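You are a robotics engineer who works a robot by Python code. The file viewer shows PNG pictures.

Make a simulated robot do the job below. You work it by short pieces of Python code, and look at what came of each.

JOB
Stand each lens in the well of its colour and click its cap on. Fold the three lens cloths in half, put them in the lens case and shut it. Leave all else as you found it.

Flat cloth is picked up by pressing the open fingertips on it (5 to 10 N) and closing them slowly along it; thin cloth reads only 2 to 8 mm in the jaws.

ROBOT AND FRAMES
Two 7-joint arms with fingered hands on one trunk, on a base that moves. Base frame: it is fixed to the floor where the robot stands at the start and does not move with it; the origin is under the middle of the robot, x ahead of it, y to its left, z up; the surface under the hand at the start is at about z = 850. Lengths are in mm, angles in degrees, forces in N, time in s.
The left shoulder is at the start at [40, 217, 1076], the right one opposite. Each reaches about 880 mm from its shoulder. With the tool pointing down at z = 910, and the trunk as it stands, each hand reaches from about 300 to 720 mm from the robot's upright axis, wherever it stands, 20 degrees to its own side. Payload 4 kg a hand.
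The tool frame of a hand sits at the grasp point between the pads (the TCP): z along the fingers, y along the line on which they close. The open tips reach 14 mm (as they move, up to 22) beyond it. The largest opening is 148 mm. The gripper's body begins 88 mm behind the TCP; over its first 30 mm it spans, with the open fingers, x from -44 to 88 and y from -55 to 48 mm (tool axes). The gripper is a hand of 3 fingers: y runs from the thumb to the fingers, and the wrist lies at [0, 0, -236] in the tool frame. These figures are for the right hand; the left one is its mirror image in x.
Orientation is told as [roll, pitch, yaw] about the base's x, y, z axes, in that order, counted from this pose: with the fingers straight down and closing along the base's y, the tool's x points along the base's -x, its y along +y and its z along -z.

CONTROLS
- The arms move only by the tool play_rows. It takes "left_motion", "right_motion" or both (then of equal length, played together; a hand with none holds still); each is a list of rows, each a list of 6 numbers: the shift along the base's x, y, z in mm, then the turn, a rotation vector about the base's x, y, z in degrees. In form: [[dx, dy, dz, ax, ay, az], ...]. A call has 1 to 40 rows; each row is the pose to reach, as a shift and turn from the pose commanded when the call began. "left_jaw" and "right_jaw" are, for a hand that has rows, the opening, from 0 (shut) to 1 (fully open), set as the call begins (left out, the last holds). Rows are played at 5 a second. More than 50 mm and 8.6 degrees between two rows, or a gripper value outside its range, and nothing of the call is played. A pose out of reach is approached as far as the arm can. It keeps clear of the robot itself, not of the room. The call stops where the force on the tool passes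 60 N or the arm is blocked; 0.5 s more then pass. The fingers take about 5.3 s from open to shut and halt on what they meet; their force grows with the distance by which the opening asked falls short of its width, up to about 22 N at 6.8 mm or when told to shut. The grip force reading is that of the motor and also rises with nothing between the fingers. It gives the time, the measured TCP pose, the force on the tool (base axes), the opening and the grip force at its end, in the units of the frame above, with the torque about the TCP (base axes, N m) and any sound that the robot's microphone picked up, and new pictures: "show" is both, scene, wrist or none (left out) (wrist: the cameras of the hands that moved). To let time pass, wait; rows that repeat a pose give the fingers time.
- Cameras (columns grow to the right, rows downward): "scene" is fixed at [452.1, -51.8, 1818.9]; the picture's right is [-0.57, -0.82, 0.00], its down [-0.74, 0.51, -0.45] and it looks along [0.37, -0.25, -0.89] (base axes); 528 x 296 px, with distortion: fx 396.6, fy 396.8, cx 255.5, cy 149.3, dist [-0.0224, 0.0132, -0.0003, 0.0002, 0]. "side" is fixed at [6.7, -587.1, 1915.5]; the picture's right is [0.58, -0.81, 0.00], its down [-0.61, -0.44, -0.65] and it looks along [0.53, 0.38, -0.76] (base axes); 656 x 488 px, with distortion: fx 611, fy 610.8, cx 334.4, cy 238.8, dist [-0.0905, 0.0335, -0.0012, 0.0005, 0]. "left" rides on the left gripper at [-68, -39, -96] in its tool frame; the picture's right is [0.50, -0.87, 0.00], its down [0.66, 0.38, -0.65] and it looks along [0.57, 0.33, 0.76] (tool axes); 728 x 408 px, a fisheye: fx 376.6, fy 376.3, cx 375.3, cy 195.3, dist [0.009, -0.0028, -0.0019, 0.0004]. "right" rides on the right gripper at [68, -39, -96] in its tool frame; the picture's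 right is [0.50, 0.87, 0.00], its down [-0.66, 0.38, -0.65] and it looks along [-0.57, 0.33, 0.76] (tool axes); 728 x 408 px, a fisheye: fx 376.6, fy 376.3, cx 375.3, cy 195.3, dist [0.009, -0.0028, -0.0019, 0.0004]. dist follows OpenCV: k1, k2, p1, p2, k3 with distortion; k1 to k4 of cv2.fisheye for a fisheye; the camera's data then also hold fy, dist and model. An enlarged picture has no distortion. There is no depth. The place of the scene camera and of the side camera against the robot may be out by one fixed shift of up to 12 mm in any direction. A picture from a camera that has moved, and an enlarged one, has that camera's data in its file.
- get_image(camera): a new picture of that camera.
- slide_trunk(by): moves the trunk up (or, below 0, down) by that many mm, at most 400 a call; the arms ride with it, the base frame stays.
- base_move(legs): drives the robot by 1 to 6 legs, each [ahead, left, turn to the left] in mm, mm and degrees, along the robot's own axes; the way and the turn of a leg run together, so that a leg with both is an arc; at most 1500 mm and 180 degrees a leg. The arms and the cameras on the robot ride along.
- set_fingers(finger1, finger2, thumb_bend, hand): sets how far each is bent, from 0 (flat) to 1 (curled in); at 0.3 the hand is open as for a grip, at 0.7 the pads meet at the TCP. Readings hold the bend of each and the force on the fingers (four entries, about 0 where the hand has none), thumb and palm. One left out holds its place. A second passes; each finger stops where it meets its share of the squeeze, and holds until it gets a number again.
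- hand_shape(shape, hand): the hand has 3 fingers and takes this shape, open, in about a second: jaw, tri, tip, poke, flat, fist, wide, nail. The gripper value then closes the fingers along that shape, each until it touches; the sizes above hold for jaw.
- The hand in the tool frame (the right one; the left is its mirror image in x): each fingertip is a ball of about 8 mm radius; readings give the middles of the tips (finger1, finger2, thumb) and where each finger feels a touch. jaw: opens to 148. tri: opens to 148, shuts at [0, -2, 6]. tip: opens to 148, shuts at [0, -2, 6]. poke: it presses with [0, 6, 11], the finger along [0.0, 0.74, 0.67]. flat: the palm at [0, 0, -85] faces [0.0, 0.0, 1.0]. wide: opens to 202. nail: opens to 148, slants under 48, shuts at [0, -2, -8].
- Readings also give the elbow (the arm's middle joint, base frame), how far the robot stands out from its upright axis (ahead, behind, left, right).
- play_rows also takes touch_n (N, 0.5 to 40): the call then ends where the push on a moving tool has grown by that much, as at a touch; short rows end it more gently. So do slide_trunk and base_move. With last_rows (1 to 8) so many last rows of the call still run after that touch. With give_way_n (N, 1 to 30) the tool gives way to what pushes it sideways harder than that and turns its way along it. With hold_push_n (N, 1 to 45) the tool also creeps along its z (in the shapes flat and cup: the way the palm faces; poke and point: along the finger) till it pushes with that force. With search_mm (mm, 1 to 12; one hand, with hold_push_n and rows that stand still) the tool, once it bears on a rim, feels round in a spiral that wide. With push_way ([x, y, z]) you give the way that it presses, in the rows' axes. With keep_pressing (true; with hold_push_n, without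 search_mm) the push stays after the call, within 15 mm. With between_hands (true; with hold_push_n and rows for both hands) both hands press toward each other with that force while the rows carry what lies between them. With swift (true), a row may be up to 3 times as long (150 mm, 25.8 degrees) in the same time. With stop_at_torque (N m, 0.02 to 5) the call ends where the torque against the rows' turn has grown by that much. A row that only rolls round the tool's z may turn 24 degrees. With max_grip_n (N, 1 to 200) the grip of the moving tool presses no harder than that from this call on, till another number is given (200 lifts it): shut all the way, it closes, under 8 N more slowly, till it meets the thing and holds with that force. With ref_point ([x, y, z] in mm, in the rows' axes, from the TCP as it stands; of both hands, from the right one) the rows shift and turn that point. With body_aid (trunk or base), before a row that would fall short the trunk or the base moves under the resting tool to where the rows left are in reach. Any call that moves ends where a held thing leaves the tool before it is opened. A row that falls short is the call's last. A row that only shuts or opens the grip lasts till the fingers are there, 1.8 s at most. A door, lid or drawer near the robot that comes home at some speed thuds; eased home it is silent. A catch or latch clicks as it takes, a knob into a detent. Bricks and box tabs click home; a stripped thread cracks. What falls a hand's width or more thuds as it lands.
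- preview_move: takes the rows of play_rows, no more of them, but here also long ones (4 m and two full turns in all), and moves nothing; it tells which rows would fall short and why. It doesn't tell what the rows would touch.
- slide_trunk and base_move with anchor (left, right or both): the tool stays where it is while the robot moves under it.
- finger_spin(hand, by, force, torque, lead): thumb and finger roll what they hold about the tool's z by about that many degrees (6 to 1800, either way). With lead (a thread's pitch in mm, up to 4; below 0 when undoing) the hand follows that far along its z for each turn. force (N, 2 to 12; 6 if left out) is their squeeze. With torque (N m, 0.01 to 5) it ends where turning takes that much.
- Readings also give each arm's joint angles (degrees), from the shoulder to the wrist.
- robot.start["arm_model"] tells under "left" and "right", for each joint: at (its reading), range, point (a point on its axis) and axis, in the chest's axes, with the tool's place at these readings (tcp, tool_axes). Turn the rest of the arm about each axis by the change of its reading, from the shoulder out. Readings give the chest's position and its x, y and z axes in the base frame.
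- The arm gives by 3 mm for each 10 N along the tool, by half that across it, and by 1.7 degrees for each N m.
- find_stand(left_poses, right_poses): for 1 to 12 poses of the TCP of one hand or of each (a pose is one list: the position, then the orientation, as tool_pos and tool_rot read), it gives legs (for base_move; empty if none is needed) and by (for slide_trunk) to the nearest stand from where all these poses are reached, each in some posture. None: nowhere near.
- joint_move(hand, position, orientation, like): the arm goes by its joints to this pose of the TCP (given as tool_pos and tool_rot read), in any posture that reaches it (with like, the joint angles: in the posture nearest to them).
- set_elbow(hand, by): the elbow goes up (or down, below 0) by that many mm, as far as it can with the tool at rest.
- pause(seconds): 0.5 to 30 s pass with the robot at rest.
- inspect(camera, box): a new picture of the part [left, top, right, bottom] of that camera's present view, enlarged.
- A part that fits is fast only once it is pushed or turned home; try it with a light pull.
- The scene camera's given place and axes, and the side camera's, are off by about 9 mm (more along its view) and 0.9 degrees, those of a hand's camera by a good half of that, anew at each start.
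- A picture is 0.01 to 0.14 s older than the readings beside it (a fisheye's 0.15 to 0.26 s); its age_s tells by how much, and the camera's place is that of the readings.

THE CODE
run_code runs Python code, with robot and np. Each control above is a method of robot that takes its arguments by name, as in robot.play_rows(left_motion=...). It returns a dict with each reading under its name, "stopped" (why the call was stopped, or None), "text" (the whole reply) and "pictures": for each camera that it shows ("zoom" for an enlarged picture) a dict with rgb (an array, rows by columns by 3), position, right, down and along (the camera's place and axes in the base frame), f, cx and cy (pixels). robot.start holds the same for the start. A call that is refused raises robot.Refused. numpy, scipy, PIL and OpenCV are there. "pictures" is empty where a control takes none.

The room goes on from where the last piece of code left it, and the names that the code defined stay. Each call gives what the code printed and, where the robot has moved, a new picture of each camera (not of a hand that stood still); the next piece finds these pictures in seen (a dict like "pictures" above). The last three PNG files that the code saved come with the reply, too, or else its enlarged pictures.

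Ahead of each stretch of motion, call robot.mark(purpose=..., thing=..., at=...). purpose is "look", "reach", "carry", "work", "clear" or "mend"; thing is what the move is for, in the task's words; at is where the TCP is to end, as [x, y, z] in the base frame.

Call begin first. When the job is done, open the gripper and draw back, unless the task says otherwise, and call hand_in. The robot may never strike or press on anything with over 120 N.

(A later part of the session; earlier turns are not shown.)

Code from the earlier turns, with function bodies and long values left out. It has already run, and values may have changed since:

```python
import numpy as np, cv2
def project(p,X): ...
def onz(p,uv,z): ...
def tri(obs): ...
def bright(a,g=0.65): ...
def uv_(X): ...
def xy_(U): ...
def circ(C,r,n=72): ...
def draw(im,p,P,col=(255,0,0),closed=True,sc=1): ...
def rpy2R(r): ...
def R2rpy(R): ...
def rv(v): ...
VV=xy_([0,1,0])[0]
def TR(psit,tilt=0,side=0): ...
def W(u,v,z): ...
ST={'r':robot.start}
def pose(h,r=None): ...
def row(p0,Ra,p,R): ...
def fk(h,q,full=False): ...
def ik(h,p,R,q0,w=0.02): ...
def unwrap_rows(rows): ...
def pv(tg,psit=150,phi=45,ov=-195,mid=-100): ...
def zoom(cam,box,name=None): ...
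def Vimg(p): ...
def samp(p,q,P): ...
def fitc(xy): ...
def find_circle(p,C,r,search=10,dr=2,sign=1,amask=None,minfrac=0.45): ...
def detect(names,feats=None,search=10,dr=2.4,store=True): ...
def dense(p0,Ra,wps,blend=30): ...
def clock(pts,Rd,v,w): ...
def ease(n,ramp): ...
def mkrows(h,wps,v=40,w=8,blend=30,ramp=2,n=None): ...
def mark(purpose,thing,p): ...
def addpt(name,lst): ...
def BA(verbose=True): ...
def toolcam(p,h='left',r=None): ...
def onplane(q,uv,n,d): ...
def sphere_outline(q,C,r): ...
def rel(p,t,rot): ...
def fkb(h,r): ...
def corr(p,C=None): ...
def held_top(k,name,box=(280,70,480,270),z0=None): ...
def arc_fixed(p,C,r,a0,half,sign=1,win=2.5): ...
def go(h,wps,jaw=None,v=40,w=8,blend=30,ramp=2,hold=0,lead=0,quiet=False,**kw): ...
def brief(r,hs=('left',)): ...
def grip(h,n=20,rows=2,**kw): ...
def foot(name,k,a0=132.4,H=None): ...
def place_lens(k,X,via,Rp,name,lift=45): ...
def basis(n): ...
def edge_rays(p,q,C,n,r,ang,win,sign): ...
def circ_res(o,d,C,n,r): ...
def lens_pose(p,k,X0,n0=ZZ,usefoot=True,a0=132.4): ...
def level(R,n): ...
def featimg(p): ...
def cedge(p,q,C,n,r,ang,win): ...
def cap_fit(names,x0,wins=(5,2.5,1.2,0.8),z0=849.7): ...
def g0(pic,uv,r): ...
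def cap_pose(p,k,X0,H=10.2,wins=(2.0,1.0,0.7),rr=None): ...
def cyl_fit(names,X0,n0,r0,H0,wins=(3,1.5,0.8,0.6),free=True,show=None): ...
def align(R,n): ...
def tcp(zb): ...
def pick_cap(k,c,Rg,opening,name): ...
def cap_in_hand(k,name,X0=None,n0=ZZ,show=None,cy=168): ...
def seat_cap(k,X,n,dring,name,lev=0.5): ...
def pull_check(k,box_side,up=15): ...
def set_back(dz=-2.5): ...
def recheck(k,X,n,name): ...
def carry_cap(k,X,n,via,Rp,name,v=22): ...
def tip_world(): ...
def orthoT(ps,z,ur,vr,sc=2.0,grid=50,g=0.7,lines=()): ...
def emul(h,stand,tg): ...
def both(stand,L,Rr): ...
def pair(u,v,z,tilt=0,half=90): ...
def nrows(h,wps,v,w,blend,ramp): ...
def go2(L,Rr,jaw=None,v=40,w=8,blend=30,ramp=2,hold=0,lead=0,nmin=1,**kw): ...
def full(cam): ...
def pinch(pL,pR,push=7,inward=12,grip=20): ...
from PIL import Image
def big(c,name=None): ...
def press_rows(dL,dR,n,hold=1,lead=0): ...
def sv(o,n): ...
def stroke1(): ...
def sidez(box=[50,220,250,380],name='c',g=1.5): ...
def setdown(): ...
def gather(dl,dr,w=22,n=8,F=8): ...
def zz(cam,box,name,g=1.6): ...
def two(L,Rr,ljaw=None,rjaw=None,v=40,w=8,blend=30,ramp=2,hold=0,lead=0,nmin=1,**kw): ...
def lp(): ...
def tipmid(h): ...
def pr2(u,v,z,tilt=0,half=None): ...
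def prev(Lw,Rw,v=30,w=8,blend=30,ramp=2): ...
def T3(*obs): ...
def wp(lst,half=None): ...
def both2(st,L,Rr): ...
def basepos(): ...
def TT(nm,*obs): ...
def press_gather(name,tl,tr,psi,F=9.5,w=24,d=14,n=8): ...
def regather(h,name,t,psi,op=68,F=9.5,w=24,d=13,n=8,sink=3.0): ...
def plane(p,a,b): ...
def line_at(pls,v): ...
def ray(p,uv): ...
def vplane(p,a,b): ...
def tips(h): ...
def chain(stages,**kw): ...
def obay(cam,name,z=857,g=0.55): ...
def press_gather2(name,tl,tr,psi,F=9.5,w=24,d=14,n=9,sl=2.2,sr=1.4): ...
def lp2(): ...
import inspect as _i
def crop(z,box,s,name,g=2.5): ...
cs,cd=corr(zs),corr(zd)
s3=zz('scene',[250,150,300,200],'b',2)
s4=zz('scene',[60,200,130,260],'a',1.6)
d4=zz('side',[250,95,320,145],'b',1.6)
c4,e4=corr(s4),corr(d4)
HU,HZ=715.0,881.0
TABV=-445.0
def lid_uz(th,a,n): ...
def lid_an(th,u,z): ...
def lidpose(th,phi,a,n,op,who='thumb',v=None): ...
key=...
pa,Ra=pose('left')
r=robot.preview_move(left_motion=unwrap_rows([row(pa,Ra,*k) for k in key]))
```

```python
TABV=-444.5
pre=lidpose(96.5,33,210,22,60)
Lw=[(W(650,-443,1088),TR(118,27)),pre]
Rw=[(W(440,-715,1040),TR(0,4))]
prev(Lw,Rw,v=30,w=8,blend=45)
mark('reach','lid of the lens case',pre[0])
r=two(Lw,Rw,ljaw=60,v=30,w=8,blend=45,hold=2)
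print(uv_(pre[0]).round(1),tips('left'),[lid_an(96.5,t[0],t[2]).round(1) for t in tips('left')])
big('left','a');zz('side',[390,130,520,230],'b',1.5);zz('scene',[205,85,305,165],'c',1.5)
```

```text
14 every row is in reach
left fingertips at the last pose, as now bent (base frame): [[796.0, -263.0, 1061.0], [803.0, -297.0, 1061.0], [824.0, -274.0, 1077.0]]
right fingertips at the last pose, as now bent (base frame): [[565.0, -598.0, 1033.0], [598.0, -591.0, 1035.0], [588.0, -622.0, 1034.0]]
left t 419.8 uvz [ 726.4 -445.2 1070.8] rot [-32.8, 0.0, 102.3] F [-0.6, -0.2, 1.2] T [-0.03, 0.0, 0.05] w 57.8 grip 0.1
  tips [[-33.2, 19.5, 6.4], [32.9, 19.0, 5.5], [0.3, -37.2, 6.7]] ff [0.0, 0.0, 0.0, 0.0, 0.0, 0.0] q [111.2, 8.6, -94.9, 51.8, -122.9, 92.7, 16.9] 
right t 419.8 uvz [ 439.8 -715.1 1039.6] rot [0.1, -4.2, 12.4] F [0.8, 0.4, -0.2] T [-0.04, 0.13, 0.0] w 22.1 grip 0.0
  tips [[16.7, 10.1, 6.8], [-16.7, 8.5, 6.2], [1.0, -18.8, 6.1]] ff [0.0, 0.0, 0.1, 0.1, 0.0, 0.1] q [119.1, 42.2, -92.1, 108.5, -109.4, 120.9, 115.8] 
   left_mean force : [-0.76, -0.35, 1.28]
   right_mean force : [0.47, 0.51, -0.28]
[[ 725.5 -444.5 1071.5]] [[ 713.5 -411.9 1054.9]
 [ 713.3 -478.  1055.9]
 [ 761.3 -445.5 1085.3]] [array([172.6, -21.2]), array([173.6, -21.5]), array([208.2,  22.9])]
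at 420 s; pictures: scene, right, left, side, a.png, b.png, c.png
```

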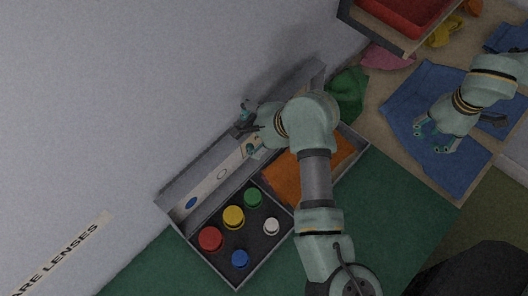

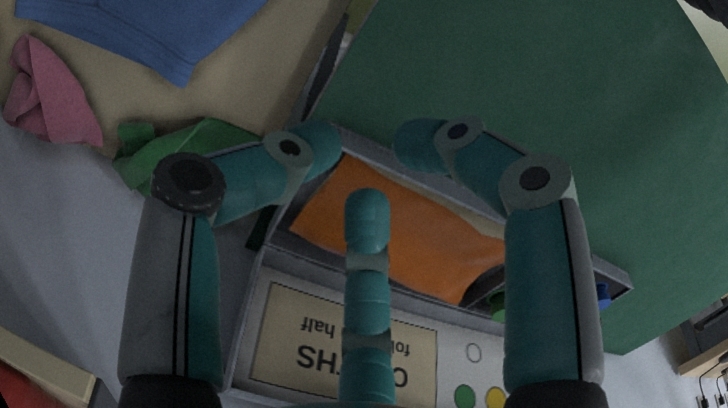

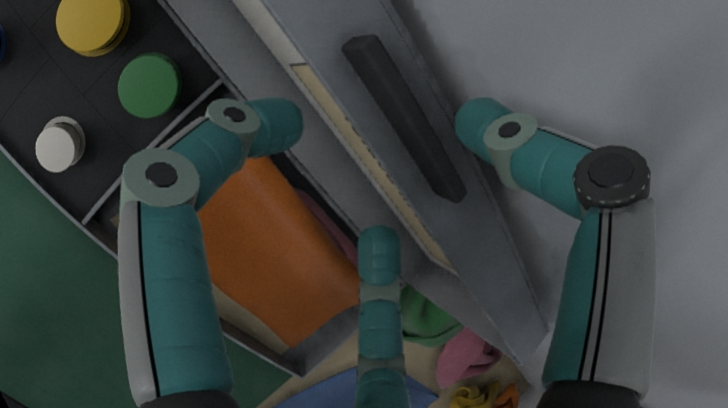

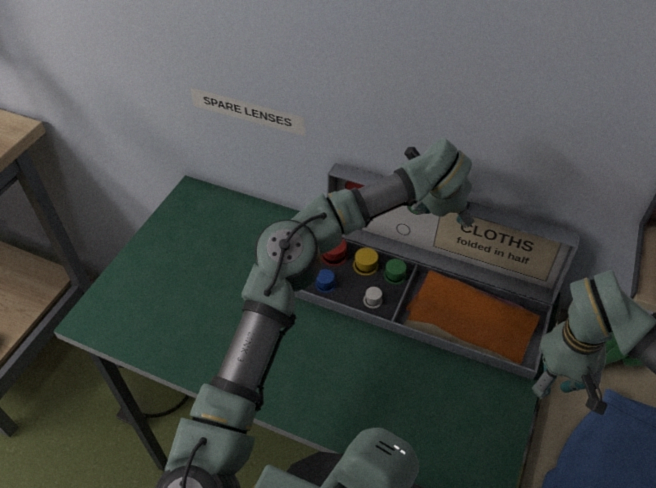

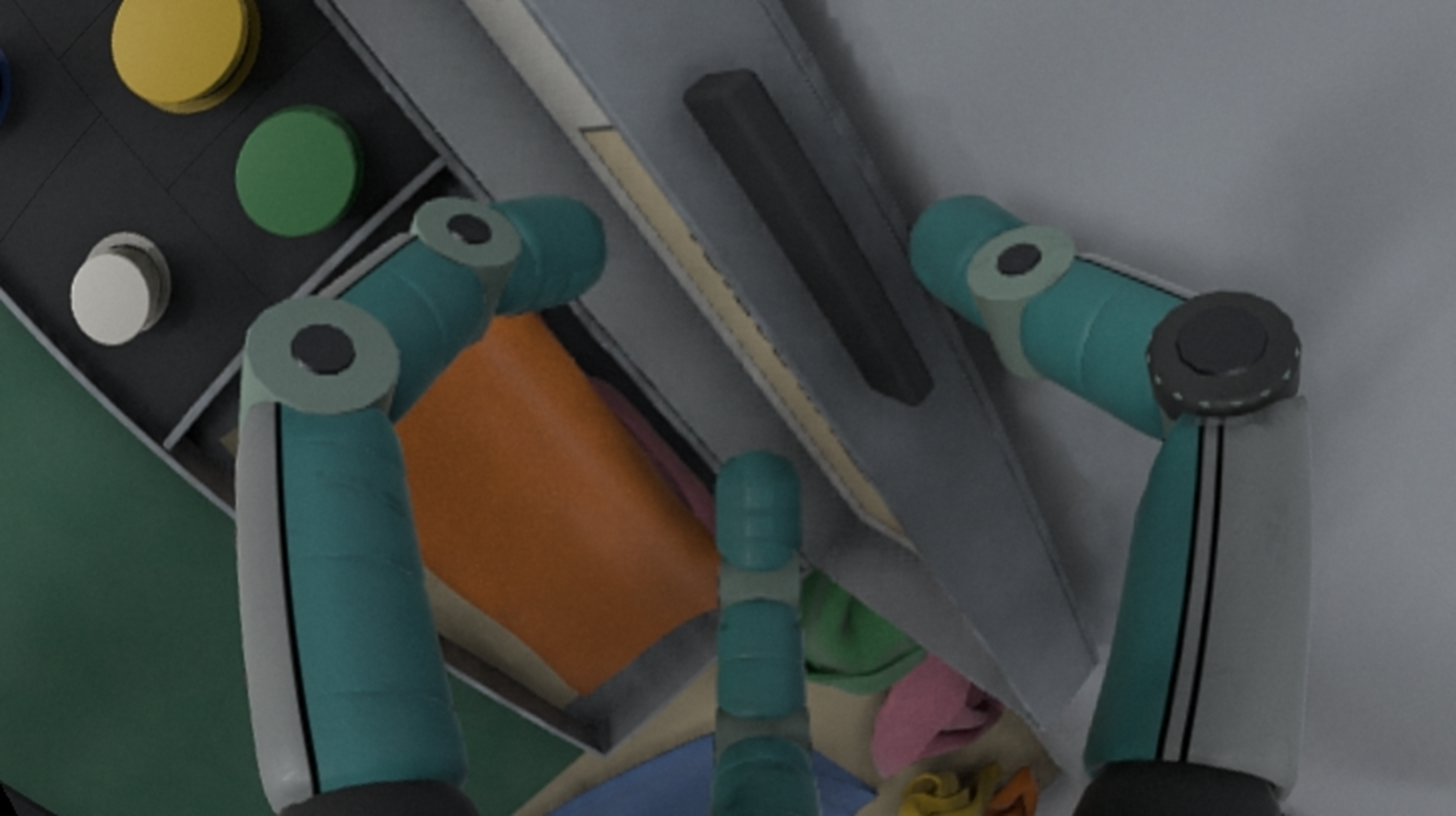

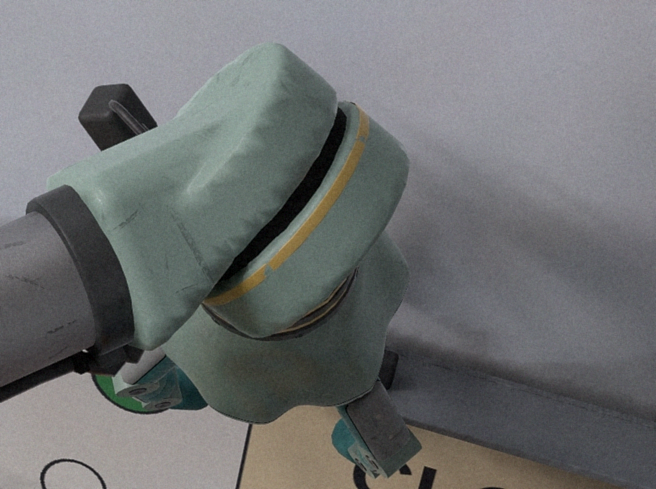

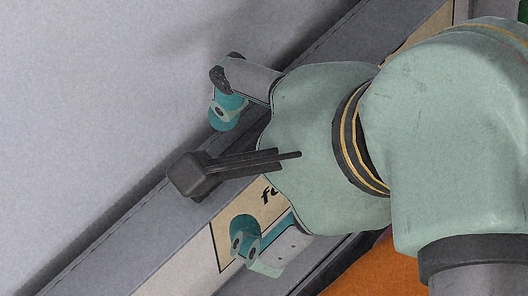

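```python
pl=full('left');cl=corr(pl)
zl=zoom('left',[310,10,510,230]);czl=corr(zl)
Image.fromarray(np.clip(zl['rgb'].astype(float)*2.6,0,255).astype(np.uint8)).resize((zl['rgb'].shape[1]*2,zl['rgb'].shape[0]*2),Image.BICUBIC).save('/tmp/a.png')
# overlay of the model
import cv2
im=cv2.resize(np.clip(pl['rgb'].astype(float)*1.8,0,255).astype(np.uint8),None,fx=2,fy=2,interpolation=cv2.INTER_CUBIC)
def dr(pts,c):
    q=project(cl,np.array(pts))*2+0.5
    cv2.polylines(im,[q.astype(np.int32).reshape(-1,1,2)],False,c,1)
def L3(th,a,n,v): q=lid_uz(th,a,n);return W(q[0],v,q[1])
for a,n,c in ((170,-1,(255,0,0)),(169.5,41,(255,0,0))): dr([L3(96.5,a,n,v) for v in np.linspace(-380,-705,30)],c)
for a,n in ((187,13),(187,21),(170,13)): dr([L3(96.5,a,n,v) for v in np.linspace(-404.5,-484.5,10)],(0,255,0))
p,R=pose('left')
for t in ST['r']['left_fingertips']:
    q=project(cl,p+R@np.array(t))[0]*2;cv2.circle(im,(int(q[0]),int(q[1])),4,(255,255,0),-1)
Image.fromarray(im).save('/tmp/b.png')
# thumb outline on its own plane
def ontool(px,x):
    o,d=ray(cl,px) if True else None
    d=np.asarray(d).ravel();o=np.asarray(o).ravel();ot=R.T@(o-p);dt=R.T@d;s=(x-ot[0])/dt[0];return (ot+s*dt).round(1),uv_(o+s*d)[0].round(1)
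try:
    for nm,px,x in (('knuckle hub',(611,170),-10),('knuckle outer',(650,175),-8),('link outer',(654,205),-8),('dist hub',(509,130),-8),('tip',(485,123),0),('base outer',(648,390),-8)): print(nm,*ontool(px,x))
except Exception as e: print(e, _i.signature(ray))
```

```text
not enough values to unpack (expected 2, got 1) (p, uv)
at 420 s; pictures: a.png, b.png
```

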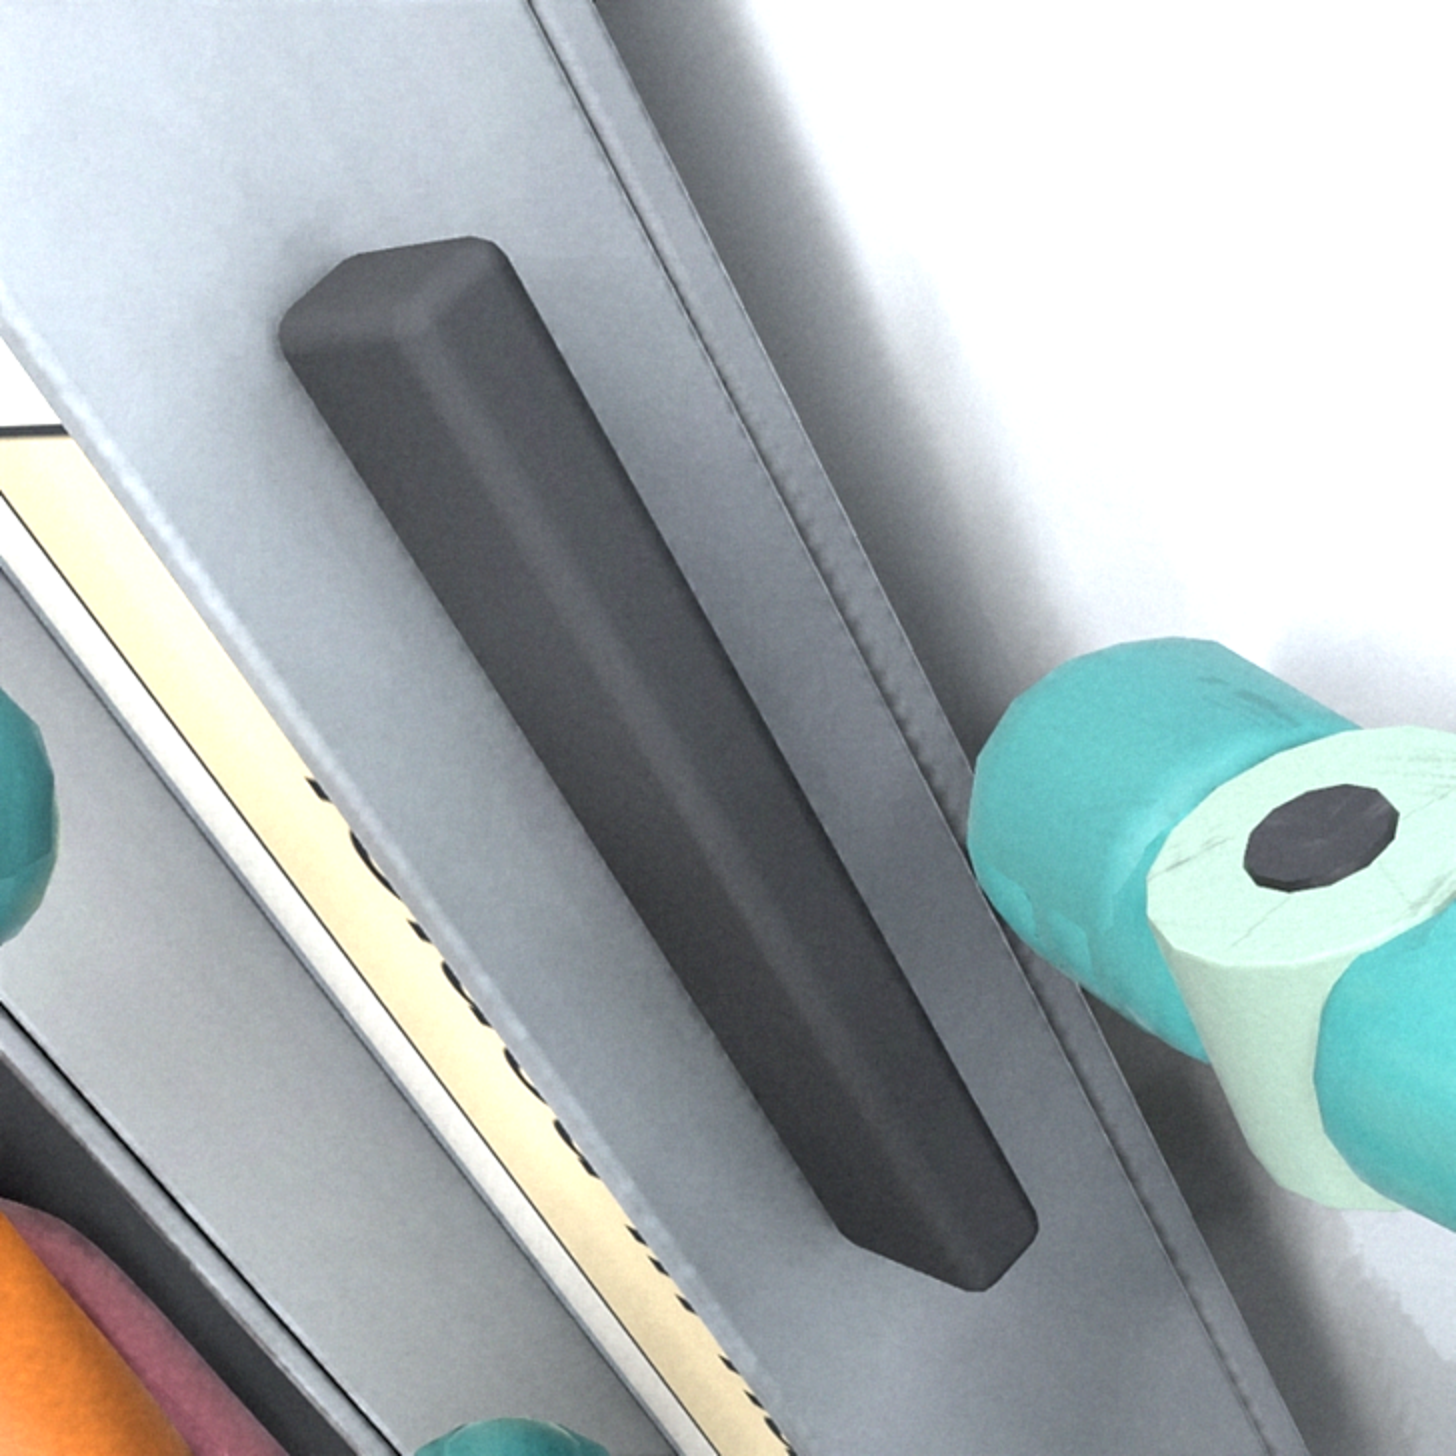

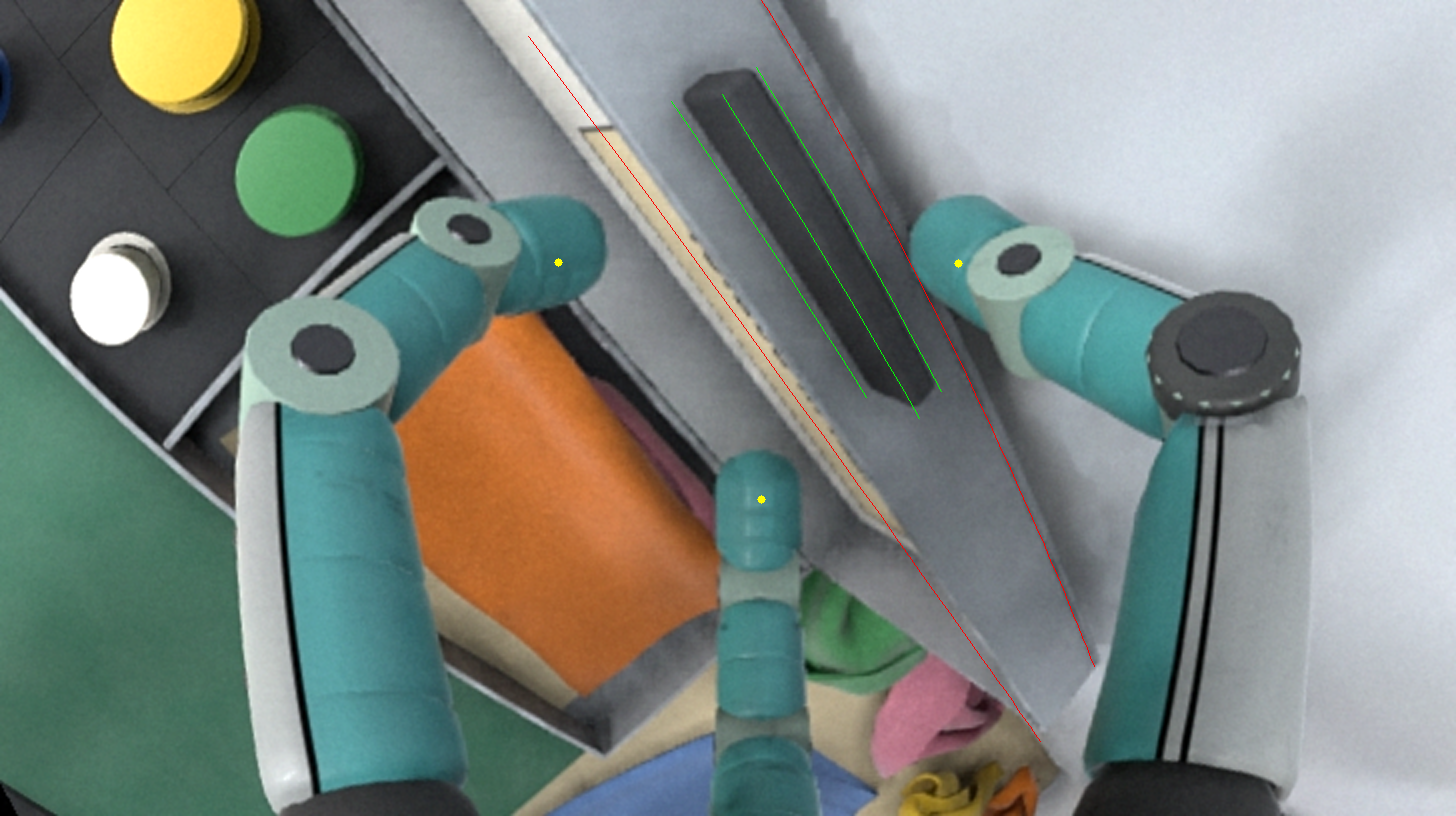

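```python
print(zl['rgb'].shape)
k=zl['rgb'].shape[1]/728
def S(x,y): return (x*k,y*k)
pts={}
pts['R tf']=TT('R top front',(cs,(302,103)),(cd,(472,290)),(czl,S(489,647)))
pts['R tb']=TT('R top back',(cs,(291,94.5)),(cd,(478,278)),(czl,S(521,612)))
pts['R bf']=TT('R bottom front',(cs,(304,123)),(cd,(464,338)),(czl,S(419,620)))
pts['L tb']=TT('L top back',(cs,(158.5,215)),(czl,S(248,117)))
pts['L tf']=TT('L top front',(cs,(170,225)),(czl,S(208,163)))
pts['L bf']=TT('L bottom front',(cs,(174,243)),(czl,S(137,166)))
for nm,q in pts.items(): print(nm,lid_an(96.5,q[0],q[2]).round(1))
o=np.asarray(cl['position'])
def ontool(px,x):
    d=np.asarray(ray(cl,px)).ravel();ot=R.T@(o-p);dt=R.T@d;s=(x-ot[0])/dt[0];return (ot+s*dt).round(1),uv_(o+s*d)[0].round(1)
for nm,px,x in (('knuckle hub',(611,170),-10),('knuckle outer',(650,175),-8),('link outer',(654,205),-8),('dist hub',(509,130),-8),('dist outer',(538,124),-8),('tip',(480,128),0),('base outer',(648,390),-8)): print(nm,*ontool(px,x))
```

```text
(728, 728, 3)
R top front [ 750.  -483.9 1063.8] [1.0, 1.1, 0.6]
R top back [ 756.9 -484.2 1062.5] [1.2, 0.6, 0.8]
R bottom front [ 749.  -484.9 1047.4] [0.7, 0.7, 0.2]
L top back [ 747.6 -399.  1082.2] [0.7, 0.7]
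L top front [ 752.8 -408.  1055.2] [1.1, 1.1]
L bottom front [ 750.5 -407.1 1042.3] [0.9, 0.9]
R tf [185.5  14.1]
R tb [185.1  21.1]
R bf [169.1  14.9]
L tb [203.6   9.6]
L tf [177.3  17.9]
L bf [164.3  17. ]
knuckle hub [-10.  -61.3 -41.9] [ 755.2 -435.2 1139.2]
knuckle outer [ -8.  -69.  -46.2] [ 759.4 -437.2 1147. ]
link outer [ -8.  -65.5 -53.7] [ 752.4 -437.2 1151.4]
dist hub [ -8.  -45.3 -10.7] [ 758.6 -437.2 1104.3]
dist outer [ -8.  -53.3 -13.6] [ 763.8 -437.2 1111.1]
tip [  0.  -37.9   8.1] [ 762.6 -445.2 1084.6]
base outer [ -8.  -49.1 -86.3] [ 720.9 -437.1 1169.9]
at 420 s; pictures: none, as the robot has not moved
```

```python
hook=[lidpose(96.5,33,197,33.5,58),lidpose(96.5,33,180,35,58)]
pull=[lidpose(96.5,32,180,30.5,58),lidpose(92,26,180.5,30,58),lidpose(88,21,181,30,58),lidpose(84,17,182,30,58)]
cage=lidpose(78,16,183,30,20)
pa,Ra=pose('left')
r=robot.preview_move(left_motion=unwrap_rows([row(pa,Ra,*k) for k in hook+pull+[cage]]));print(r['text'].split('\n')[0])
if 'every row is in reach' in r['text']:
    mark('reach','lid of the lens case',hook[-1][0])
    r=go('left',hook,v=6,blend=8,ramp=1,touch_n=4)
    print([lid_an(96.5,t[0],t[2]).round(1) for t in tips('left')])
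    if not r['stopped']:
        mark('work','lid of the lens case',pull[-1][0])
        r=go('left',pull,v=9,w=3,blend=8,ramp=2,hold=2)
        print([lid_an(84,t[0],t[2]).round(1) for t in tips('left')])
def lidover(th,name='a'):
    pl=full('left');cl=corr(pl)
    im=cv2.resize(np.clip(pl['rgb'].astype(float)*1.8,0,255).astype(np.uint8),None,fx=2,fy=2,interpolation=cv2.INTER_CUBIC)
    def dr(pts,c):
        q=project(cl,np.array(pts))*2+0.5
        cv2.polylines(im,[q.astype(np.int32).reshape(-1,1,2)],False,c,1)
    for a,n in ((169,1),(169,42.5)): dr([L3(th,a,n,v) for v in np.linspace(-380,-705,30)],(255,0,0))
    for a,n in ((185.5,14),(185.5,22),(169,14.5)): dr([L3(th,a,n,v) for v in np.linspace(-404.5,-484.5,10)],(0,255,0))
    Image.fromarray(im).save(f'/tmp/{name}.png');return pl
lidover(84)
```

```text
every row is in reach
left t 421.7 uvz [ 735.6 -444.7 1041.7] rot [-32.9, 0.0, 102.4] F [-0.8, -0.7, 1.4] T [0.07, 0.0, 0.11] w 57.8 grip 0.1
  tips [[-33.2, 19.5, 6.4], [32.9, 19.0, 5.5], [0.3, -37.2, 6.7]] ff [0.0, 0.0, 0.0, 0.0, 0.1, 0.1] q [108.2, 8.7, -95.1, 52.1, -123.9, 89.7, 18.8] 
[array([144.6,  -8.7]), array([145.7,  -9. ]), array([180.4,  35.2])]
left t 424.4 uvz [ 688.5 -444.3 1059.5] rot [-17.4, -0.1, 102.4] F [1.4, -0.8, 0.7] T [0.05, 0.08, 0.04] w 59.5 grip 0.1
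  tips [[-33.2, 19.5, 6.4], [32.9, 19.0, 5.5], [-0.4, -38.5, 6.0]] ff [0.0, 0.1, 0.0, 0.0, 1.1, 0.0] q [112.5, 3.2, -98.6, 38.2, -114.9, 107.7, 0.4] [None, None, [0.6, -30.8, 3.4]]
   left_mean force : [1.32, -0.12, 0.49]
[array([170.2, -25.5]), array([171.1, -25.3]), array([182. ,  31.2])]
at 424 s; pictures: scene, left, side, a.png
```

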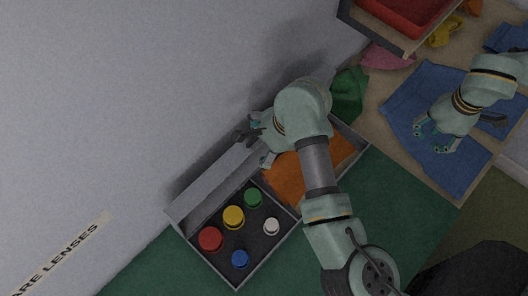

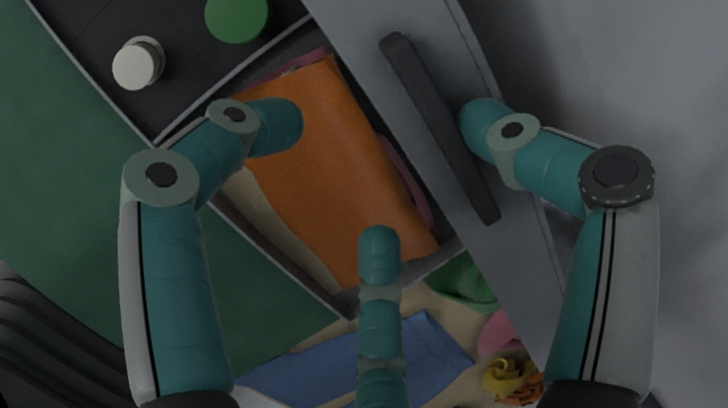

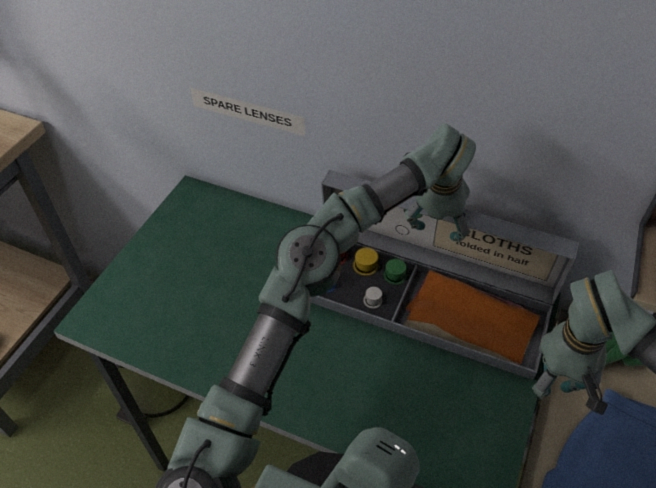

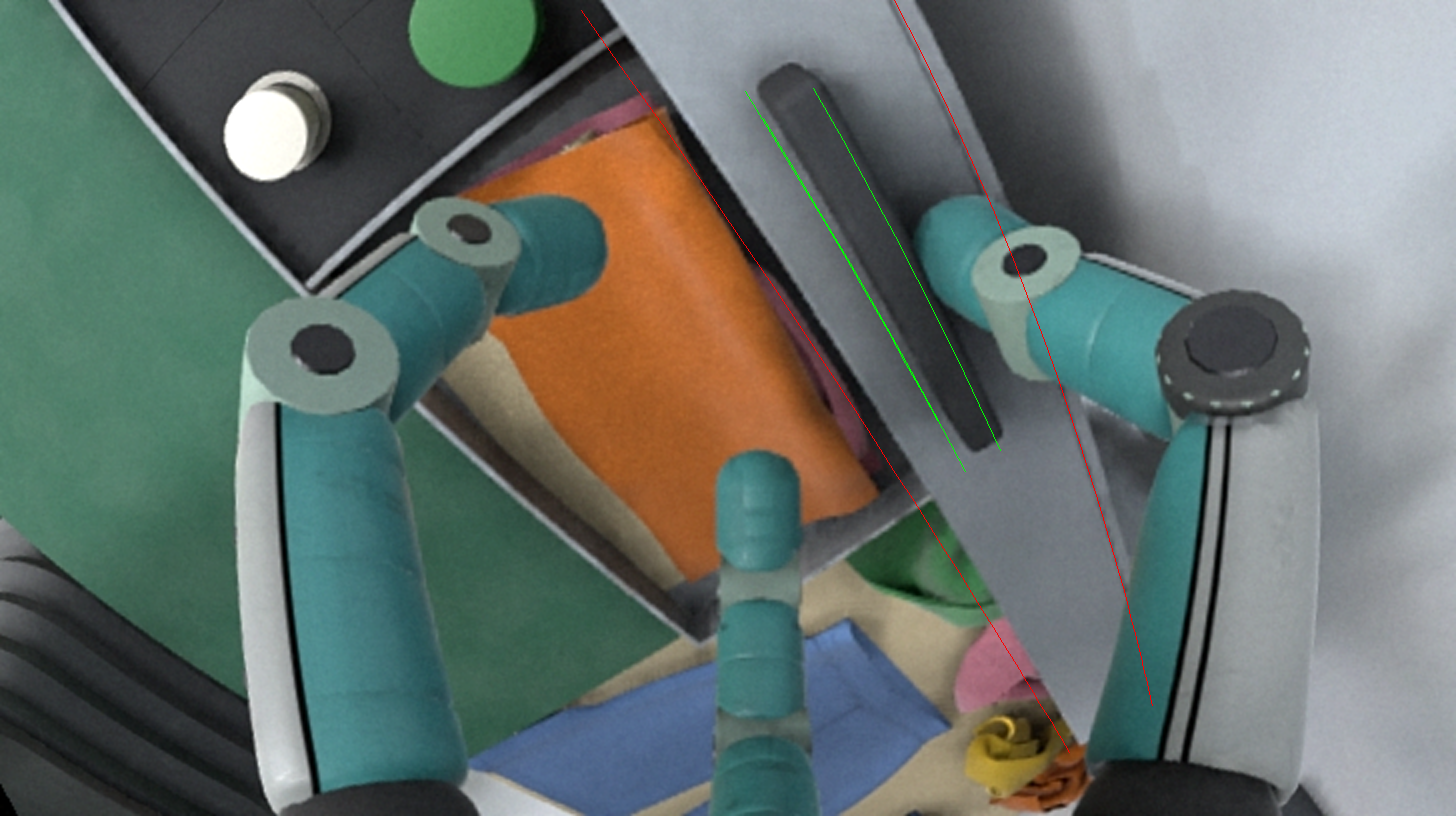

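```python
s5=zz('scene',[140,185,240,255],'a',1.6)
d5=zz('side',[300,150,380,230],'b',1.8)
zl=zoom('left',[340,15,560,235]);czl=corr(zl)
Image.fromarray(np.clip(zl['rgb'].astype(float)*1.8,0,255).astype(np.uint8)).save('/tmp/c.png')
```

```text
at 424 s; pictures: a.png, b.png, c.png
```

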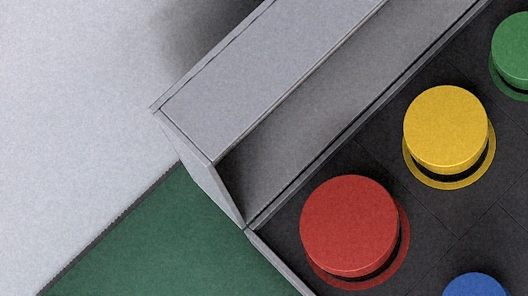

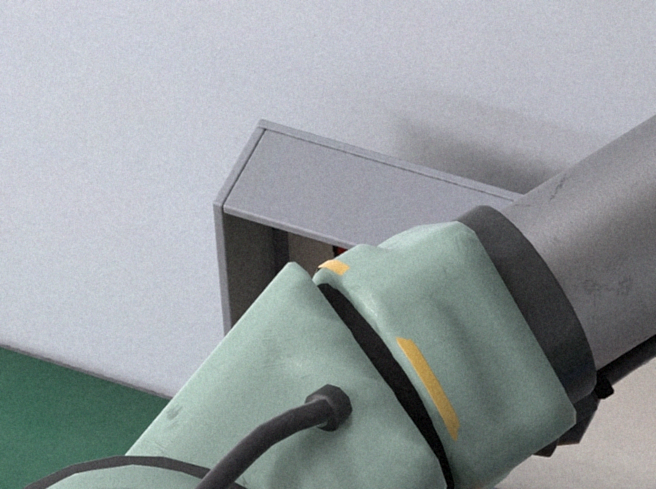

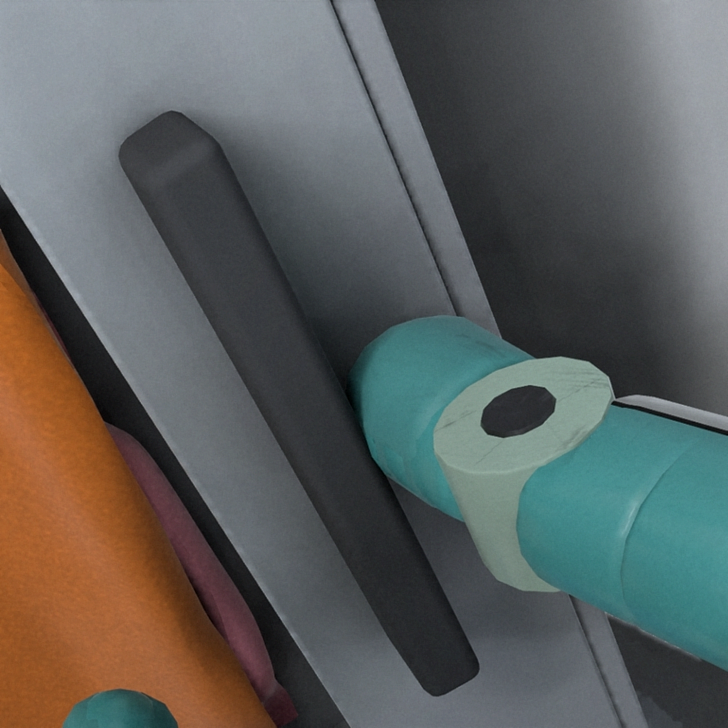

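```python
c5,e5=corr(s5),corr(d5)
A=TT('L front top',(c5,(209.5,167)),(e5,(213.5,204)))
B=TT('L back top',(c5,(149,108.5)),(e5,(260,119)))
print('theta by rim',90-np.degrees(np.arctan2(B[2]-A[2],B[0]-A[0])),'by corner',np.degrees(np.arctan2(A[2]-HZ,HU-A[0])),lid_an(84.8,A[0],A[2]),lid_an(84.8,B[0],B[2]))
# tab corners on the planes v=-404.5 / -484.5
o=np.asarray(czl['position'])
def onv(c,px,v):
    o=np.asarray(c['position']);d=np.asarray(ray(c,px)).ravel();s=(v-uv_(o)[0][1])/(d@VV);q=uv_(o+s*d)[0];return q
for v0 in (-402.5,-404.5,-406.5):
  print(v0,[ (nm,lid_an(84.8,*onv(czl,px,v)[[0,2]]).round(1)) for nm,px,v in (('Ltb',(218,140),v0),('Ltf',(158,184),v0),('Lbb',(173,107),v0),('Lbf',(116,151),v0),('Rtb',(482,673),v0-80),('Rtf',(433,700),v0-80))])
```

```text
L front top [ 699.4 -185.9 1050.7] [0.2, 0.2]
L back top [ 741.1 -184.7 1053.7] [0.3, 0.3]
theta by rim 85.78842733129706 by corner 84.73072305038295 [170.37845758  -0.20600654] [169.65598825  41.66893529]
-402.5 [('Ltb', array([191.9,  20.2])), ('Ltf', array([192.7,  14.1])), ('Lbb', array([176.1,  20.2])), ('Lbf', array([177.5,  13.4])), ('Rtb', array([185.2,  21.4])), ('Rtf', array([185.1,  14.2]))]
-404.5 [('Ltb', array([185.7,  21.2])), ('Ltf', array([186.5,  14.6])), ('Lbb', array([168.8,  21.2])), ('Lbf', array([170.3,  13.9])), ('Rtb', array([183.4,  21.7])), ('Rtf', array([183.3,  14.4]))]
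-406.5 [('Ltb', array([179.5,  22.1])), ('Ltf', array([180.3,  15.2])), ('Lbb', array([161.5,  22.1])), ('Lbf', array([163.1,  14.4])), ('Rtb', array([181.6,  22. ])), ('Rtf', array([181.5,  14.5]))]
at 424 s; pictures: none, as the robot has not moved
```

```python
cage=lidpose(78.5,16,180.8,30,19)
mark('work','lid of the lens case',cage[0])
r=go('left',[cage],jaw=19,v=2,w=1,ramp=1,hold=4)
print([lid_an(78.5,t[0],t[2]).round(1) for t in tips('left')])
lidover(78.8)
```

```text
left t 426.6 uvz [ 689.7 -443.9 1067.3] rot [-15.7, -0.2, 102.4] F [-0.6, -0.3, 3.1] T [0.07, -0.01, 0.06] w 21.8 grip 12.9
  tips [[-4.9, 2.4, 1.2], [4.6, 2.0, 1.0], [0.7, -18.1, 2.9]] ff [0.0, 0.1, 0.1, 0.0, 9.4, 0.0] q [112.8, -1.2, -100.4, 27.5, -113.9, 111.4, -7.9] [None, None, [-0.1, -13.2, 2.7]]
   left_mean force : [-0.77, 0.02, 1.74]
[array([186.2,  10. ]), array([186.5,  10.4]), array([186. ,  30.6])]
at 427 s; pictures: scene, left, side, a.png
```

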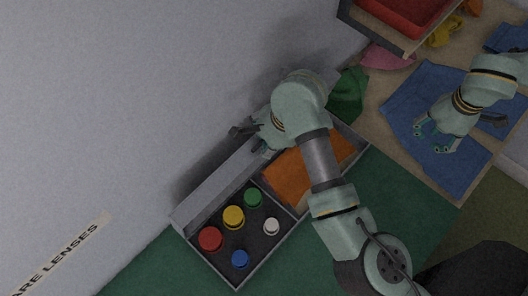

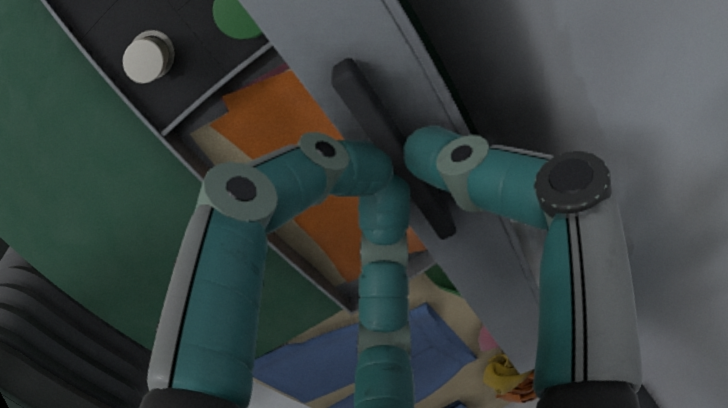

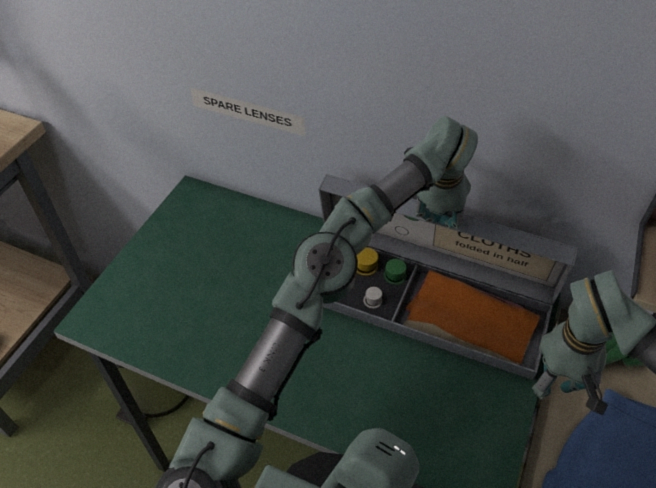

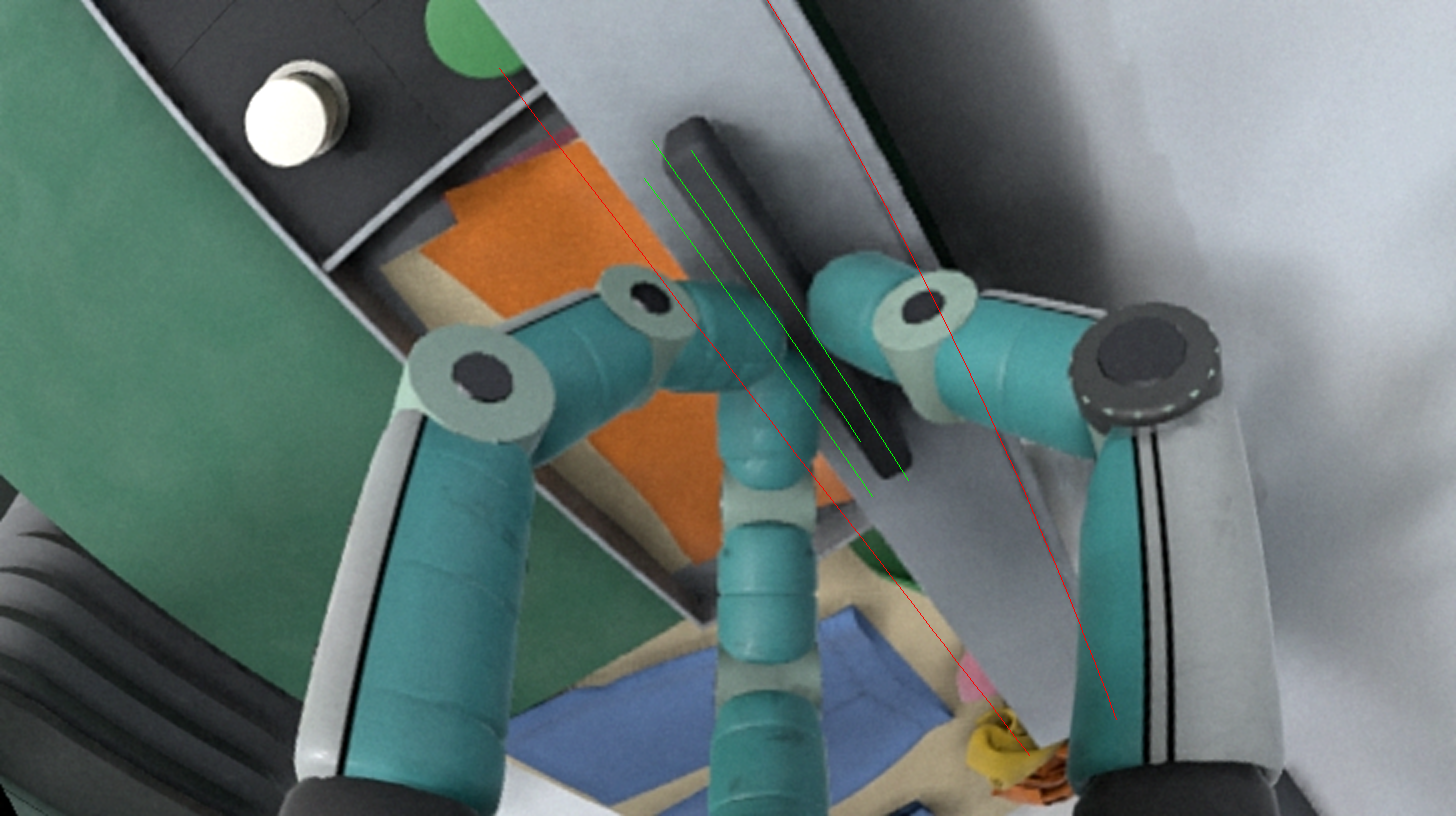

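```python
zl=zoom('left',[320,100,480,260]);czl=corr(zl)
Image.fromarray(np.clip(zl['rgb'].astype(float)*2.2,0,255).astype(np.uint8)).resize((1200,1200),Image.BICUBIC).save('/tmp/a.png')
zl2=zoom('left',[290,45,500,255]);czl2=corr(zl2)
Image.fromarray(np.clip(zl2['rgb'].astype(float)*2.2,0,255).astype(np.uint8)).save('/tmp/b.png')
d6=zz('side',[405,185,480,240],'c',1.8)
print(ST['r']['text'])
```

```text
time: 426.6
left_tool_pos: [768.9, -285.4, 1067.3]
left_tool_rot: [-15.7, -0.2, 102.4]
left_contact_force: [-0.6, -0.3, 3.1]
left_mean force: [-0.77, 0.02, 1.74]
left_ft_torque: [0.07, -0.01, 0.06]
left_gripper_width: 21.8
left_finger_force: 12.9
left_shape: jaw
left_bend: [0.72, 0.72, 0.62]
left_finger forces: [0.0, 0.1, 0.1, 0.0, 9.4, 0.0]
left_fingertips: [[-4.9, 2.4, 1.2], [4.6, 2.0, 1.0], [0.7, -18.1, 2.9]]
left_touch: [-, -, [-0.1, -13.2, 2.7]]
left_joint angles: [112.8, -1.2, -100.4, 27.5, -113.9, 111.4, -7.9]
left_elbow: [439.0, -248.0, 1215.0]
right_tool_pos: [583.1, -604.2, 1039.4]
right_tool_rot: [0.1, -4.2, 12.4]
right_contact_force: [0.3, 0.1, -0.1]
right_mean force: [0.38, 0.24, -0.1]
right_ft_torque: [0.0, 0.06, 0.02]
right_gripper_width: 22.1
right_finger_force: 0.1
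right_shape: jaw
right_bend: [0.64, 0.64, 0.64]
right_finger forces: [0.0, 0.0, 0.0, 0.0, 0.0, 0.1]
right_fingertips: [[16.7, 10.1, 6.8], [-16.7, 8.5, 6.2], [1.0, -18.8, 6.1]]
right_joint angles: [119.0, 42.2, -92.2, 108.4, -109.4, 120.8, 115.7]
right_elbow: [487.0, -871.0, 1219.0]
left joints allow a turn about the tool's z of: [160.0, -180.0]
trunk travel left (down, up): [-248.0, 258.0]
robot x, y, heading: [107.6, -504.3, 12.2]
stands out: [750.0, 280.0, 280.0, 510.0]
chest position: [111.8, -503.4, 1077.8]
chest axes: [[0.9777, 0.2099, -0.0045], [-0.2099, 0.9777, 0.0011], [0.0047, -0.0001, 1.0]]
at 427 s; pictures: a.png, b.png, c.png
```

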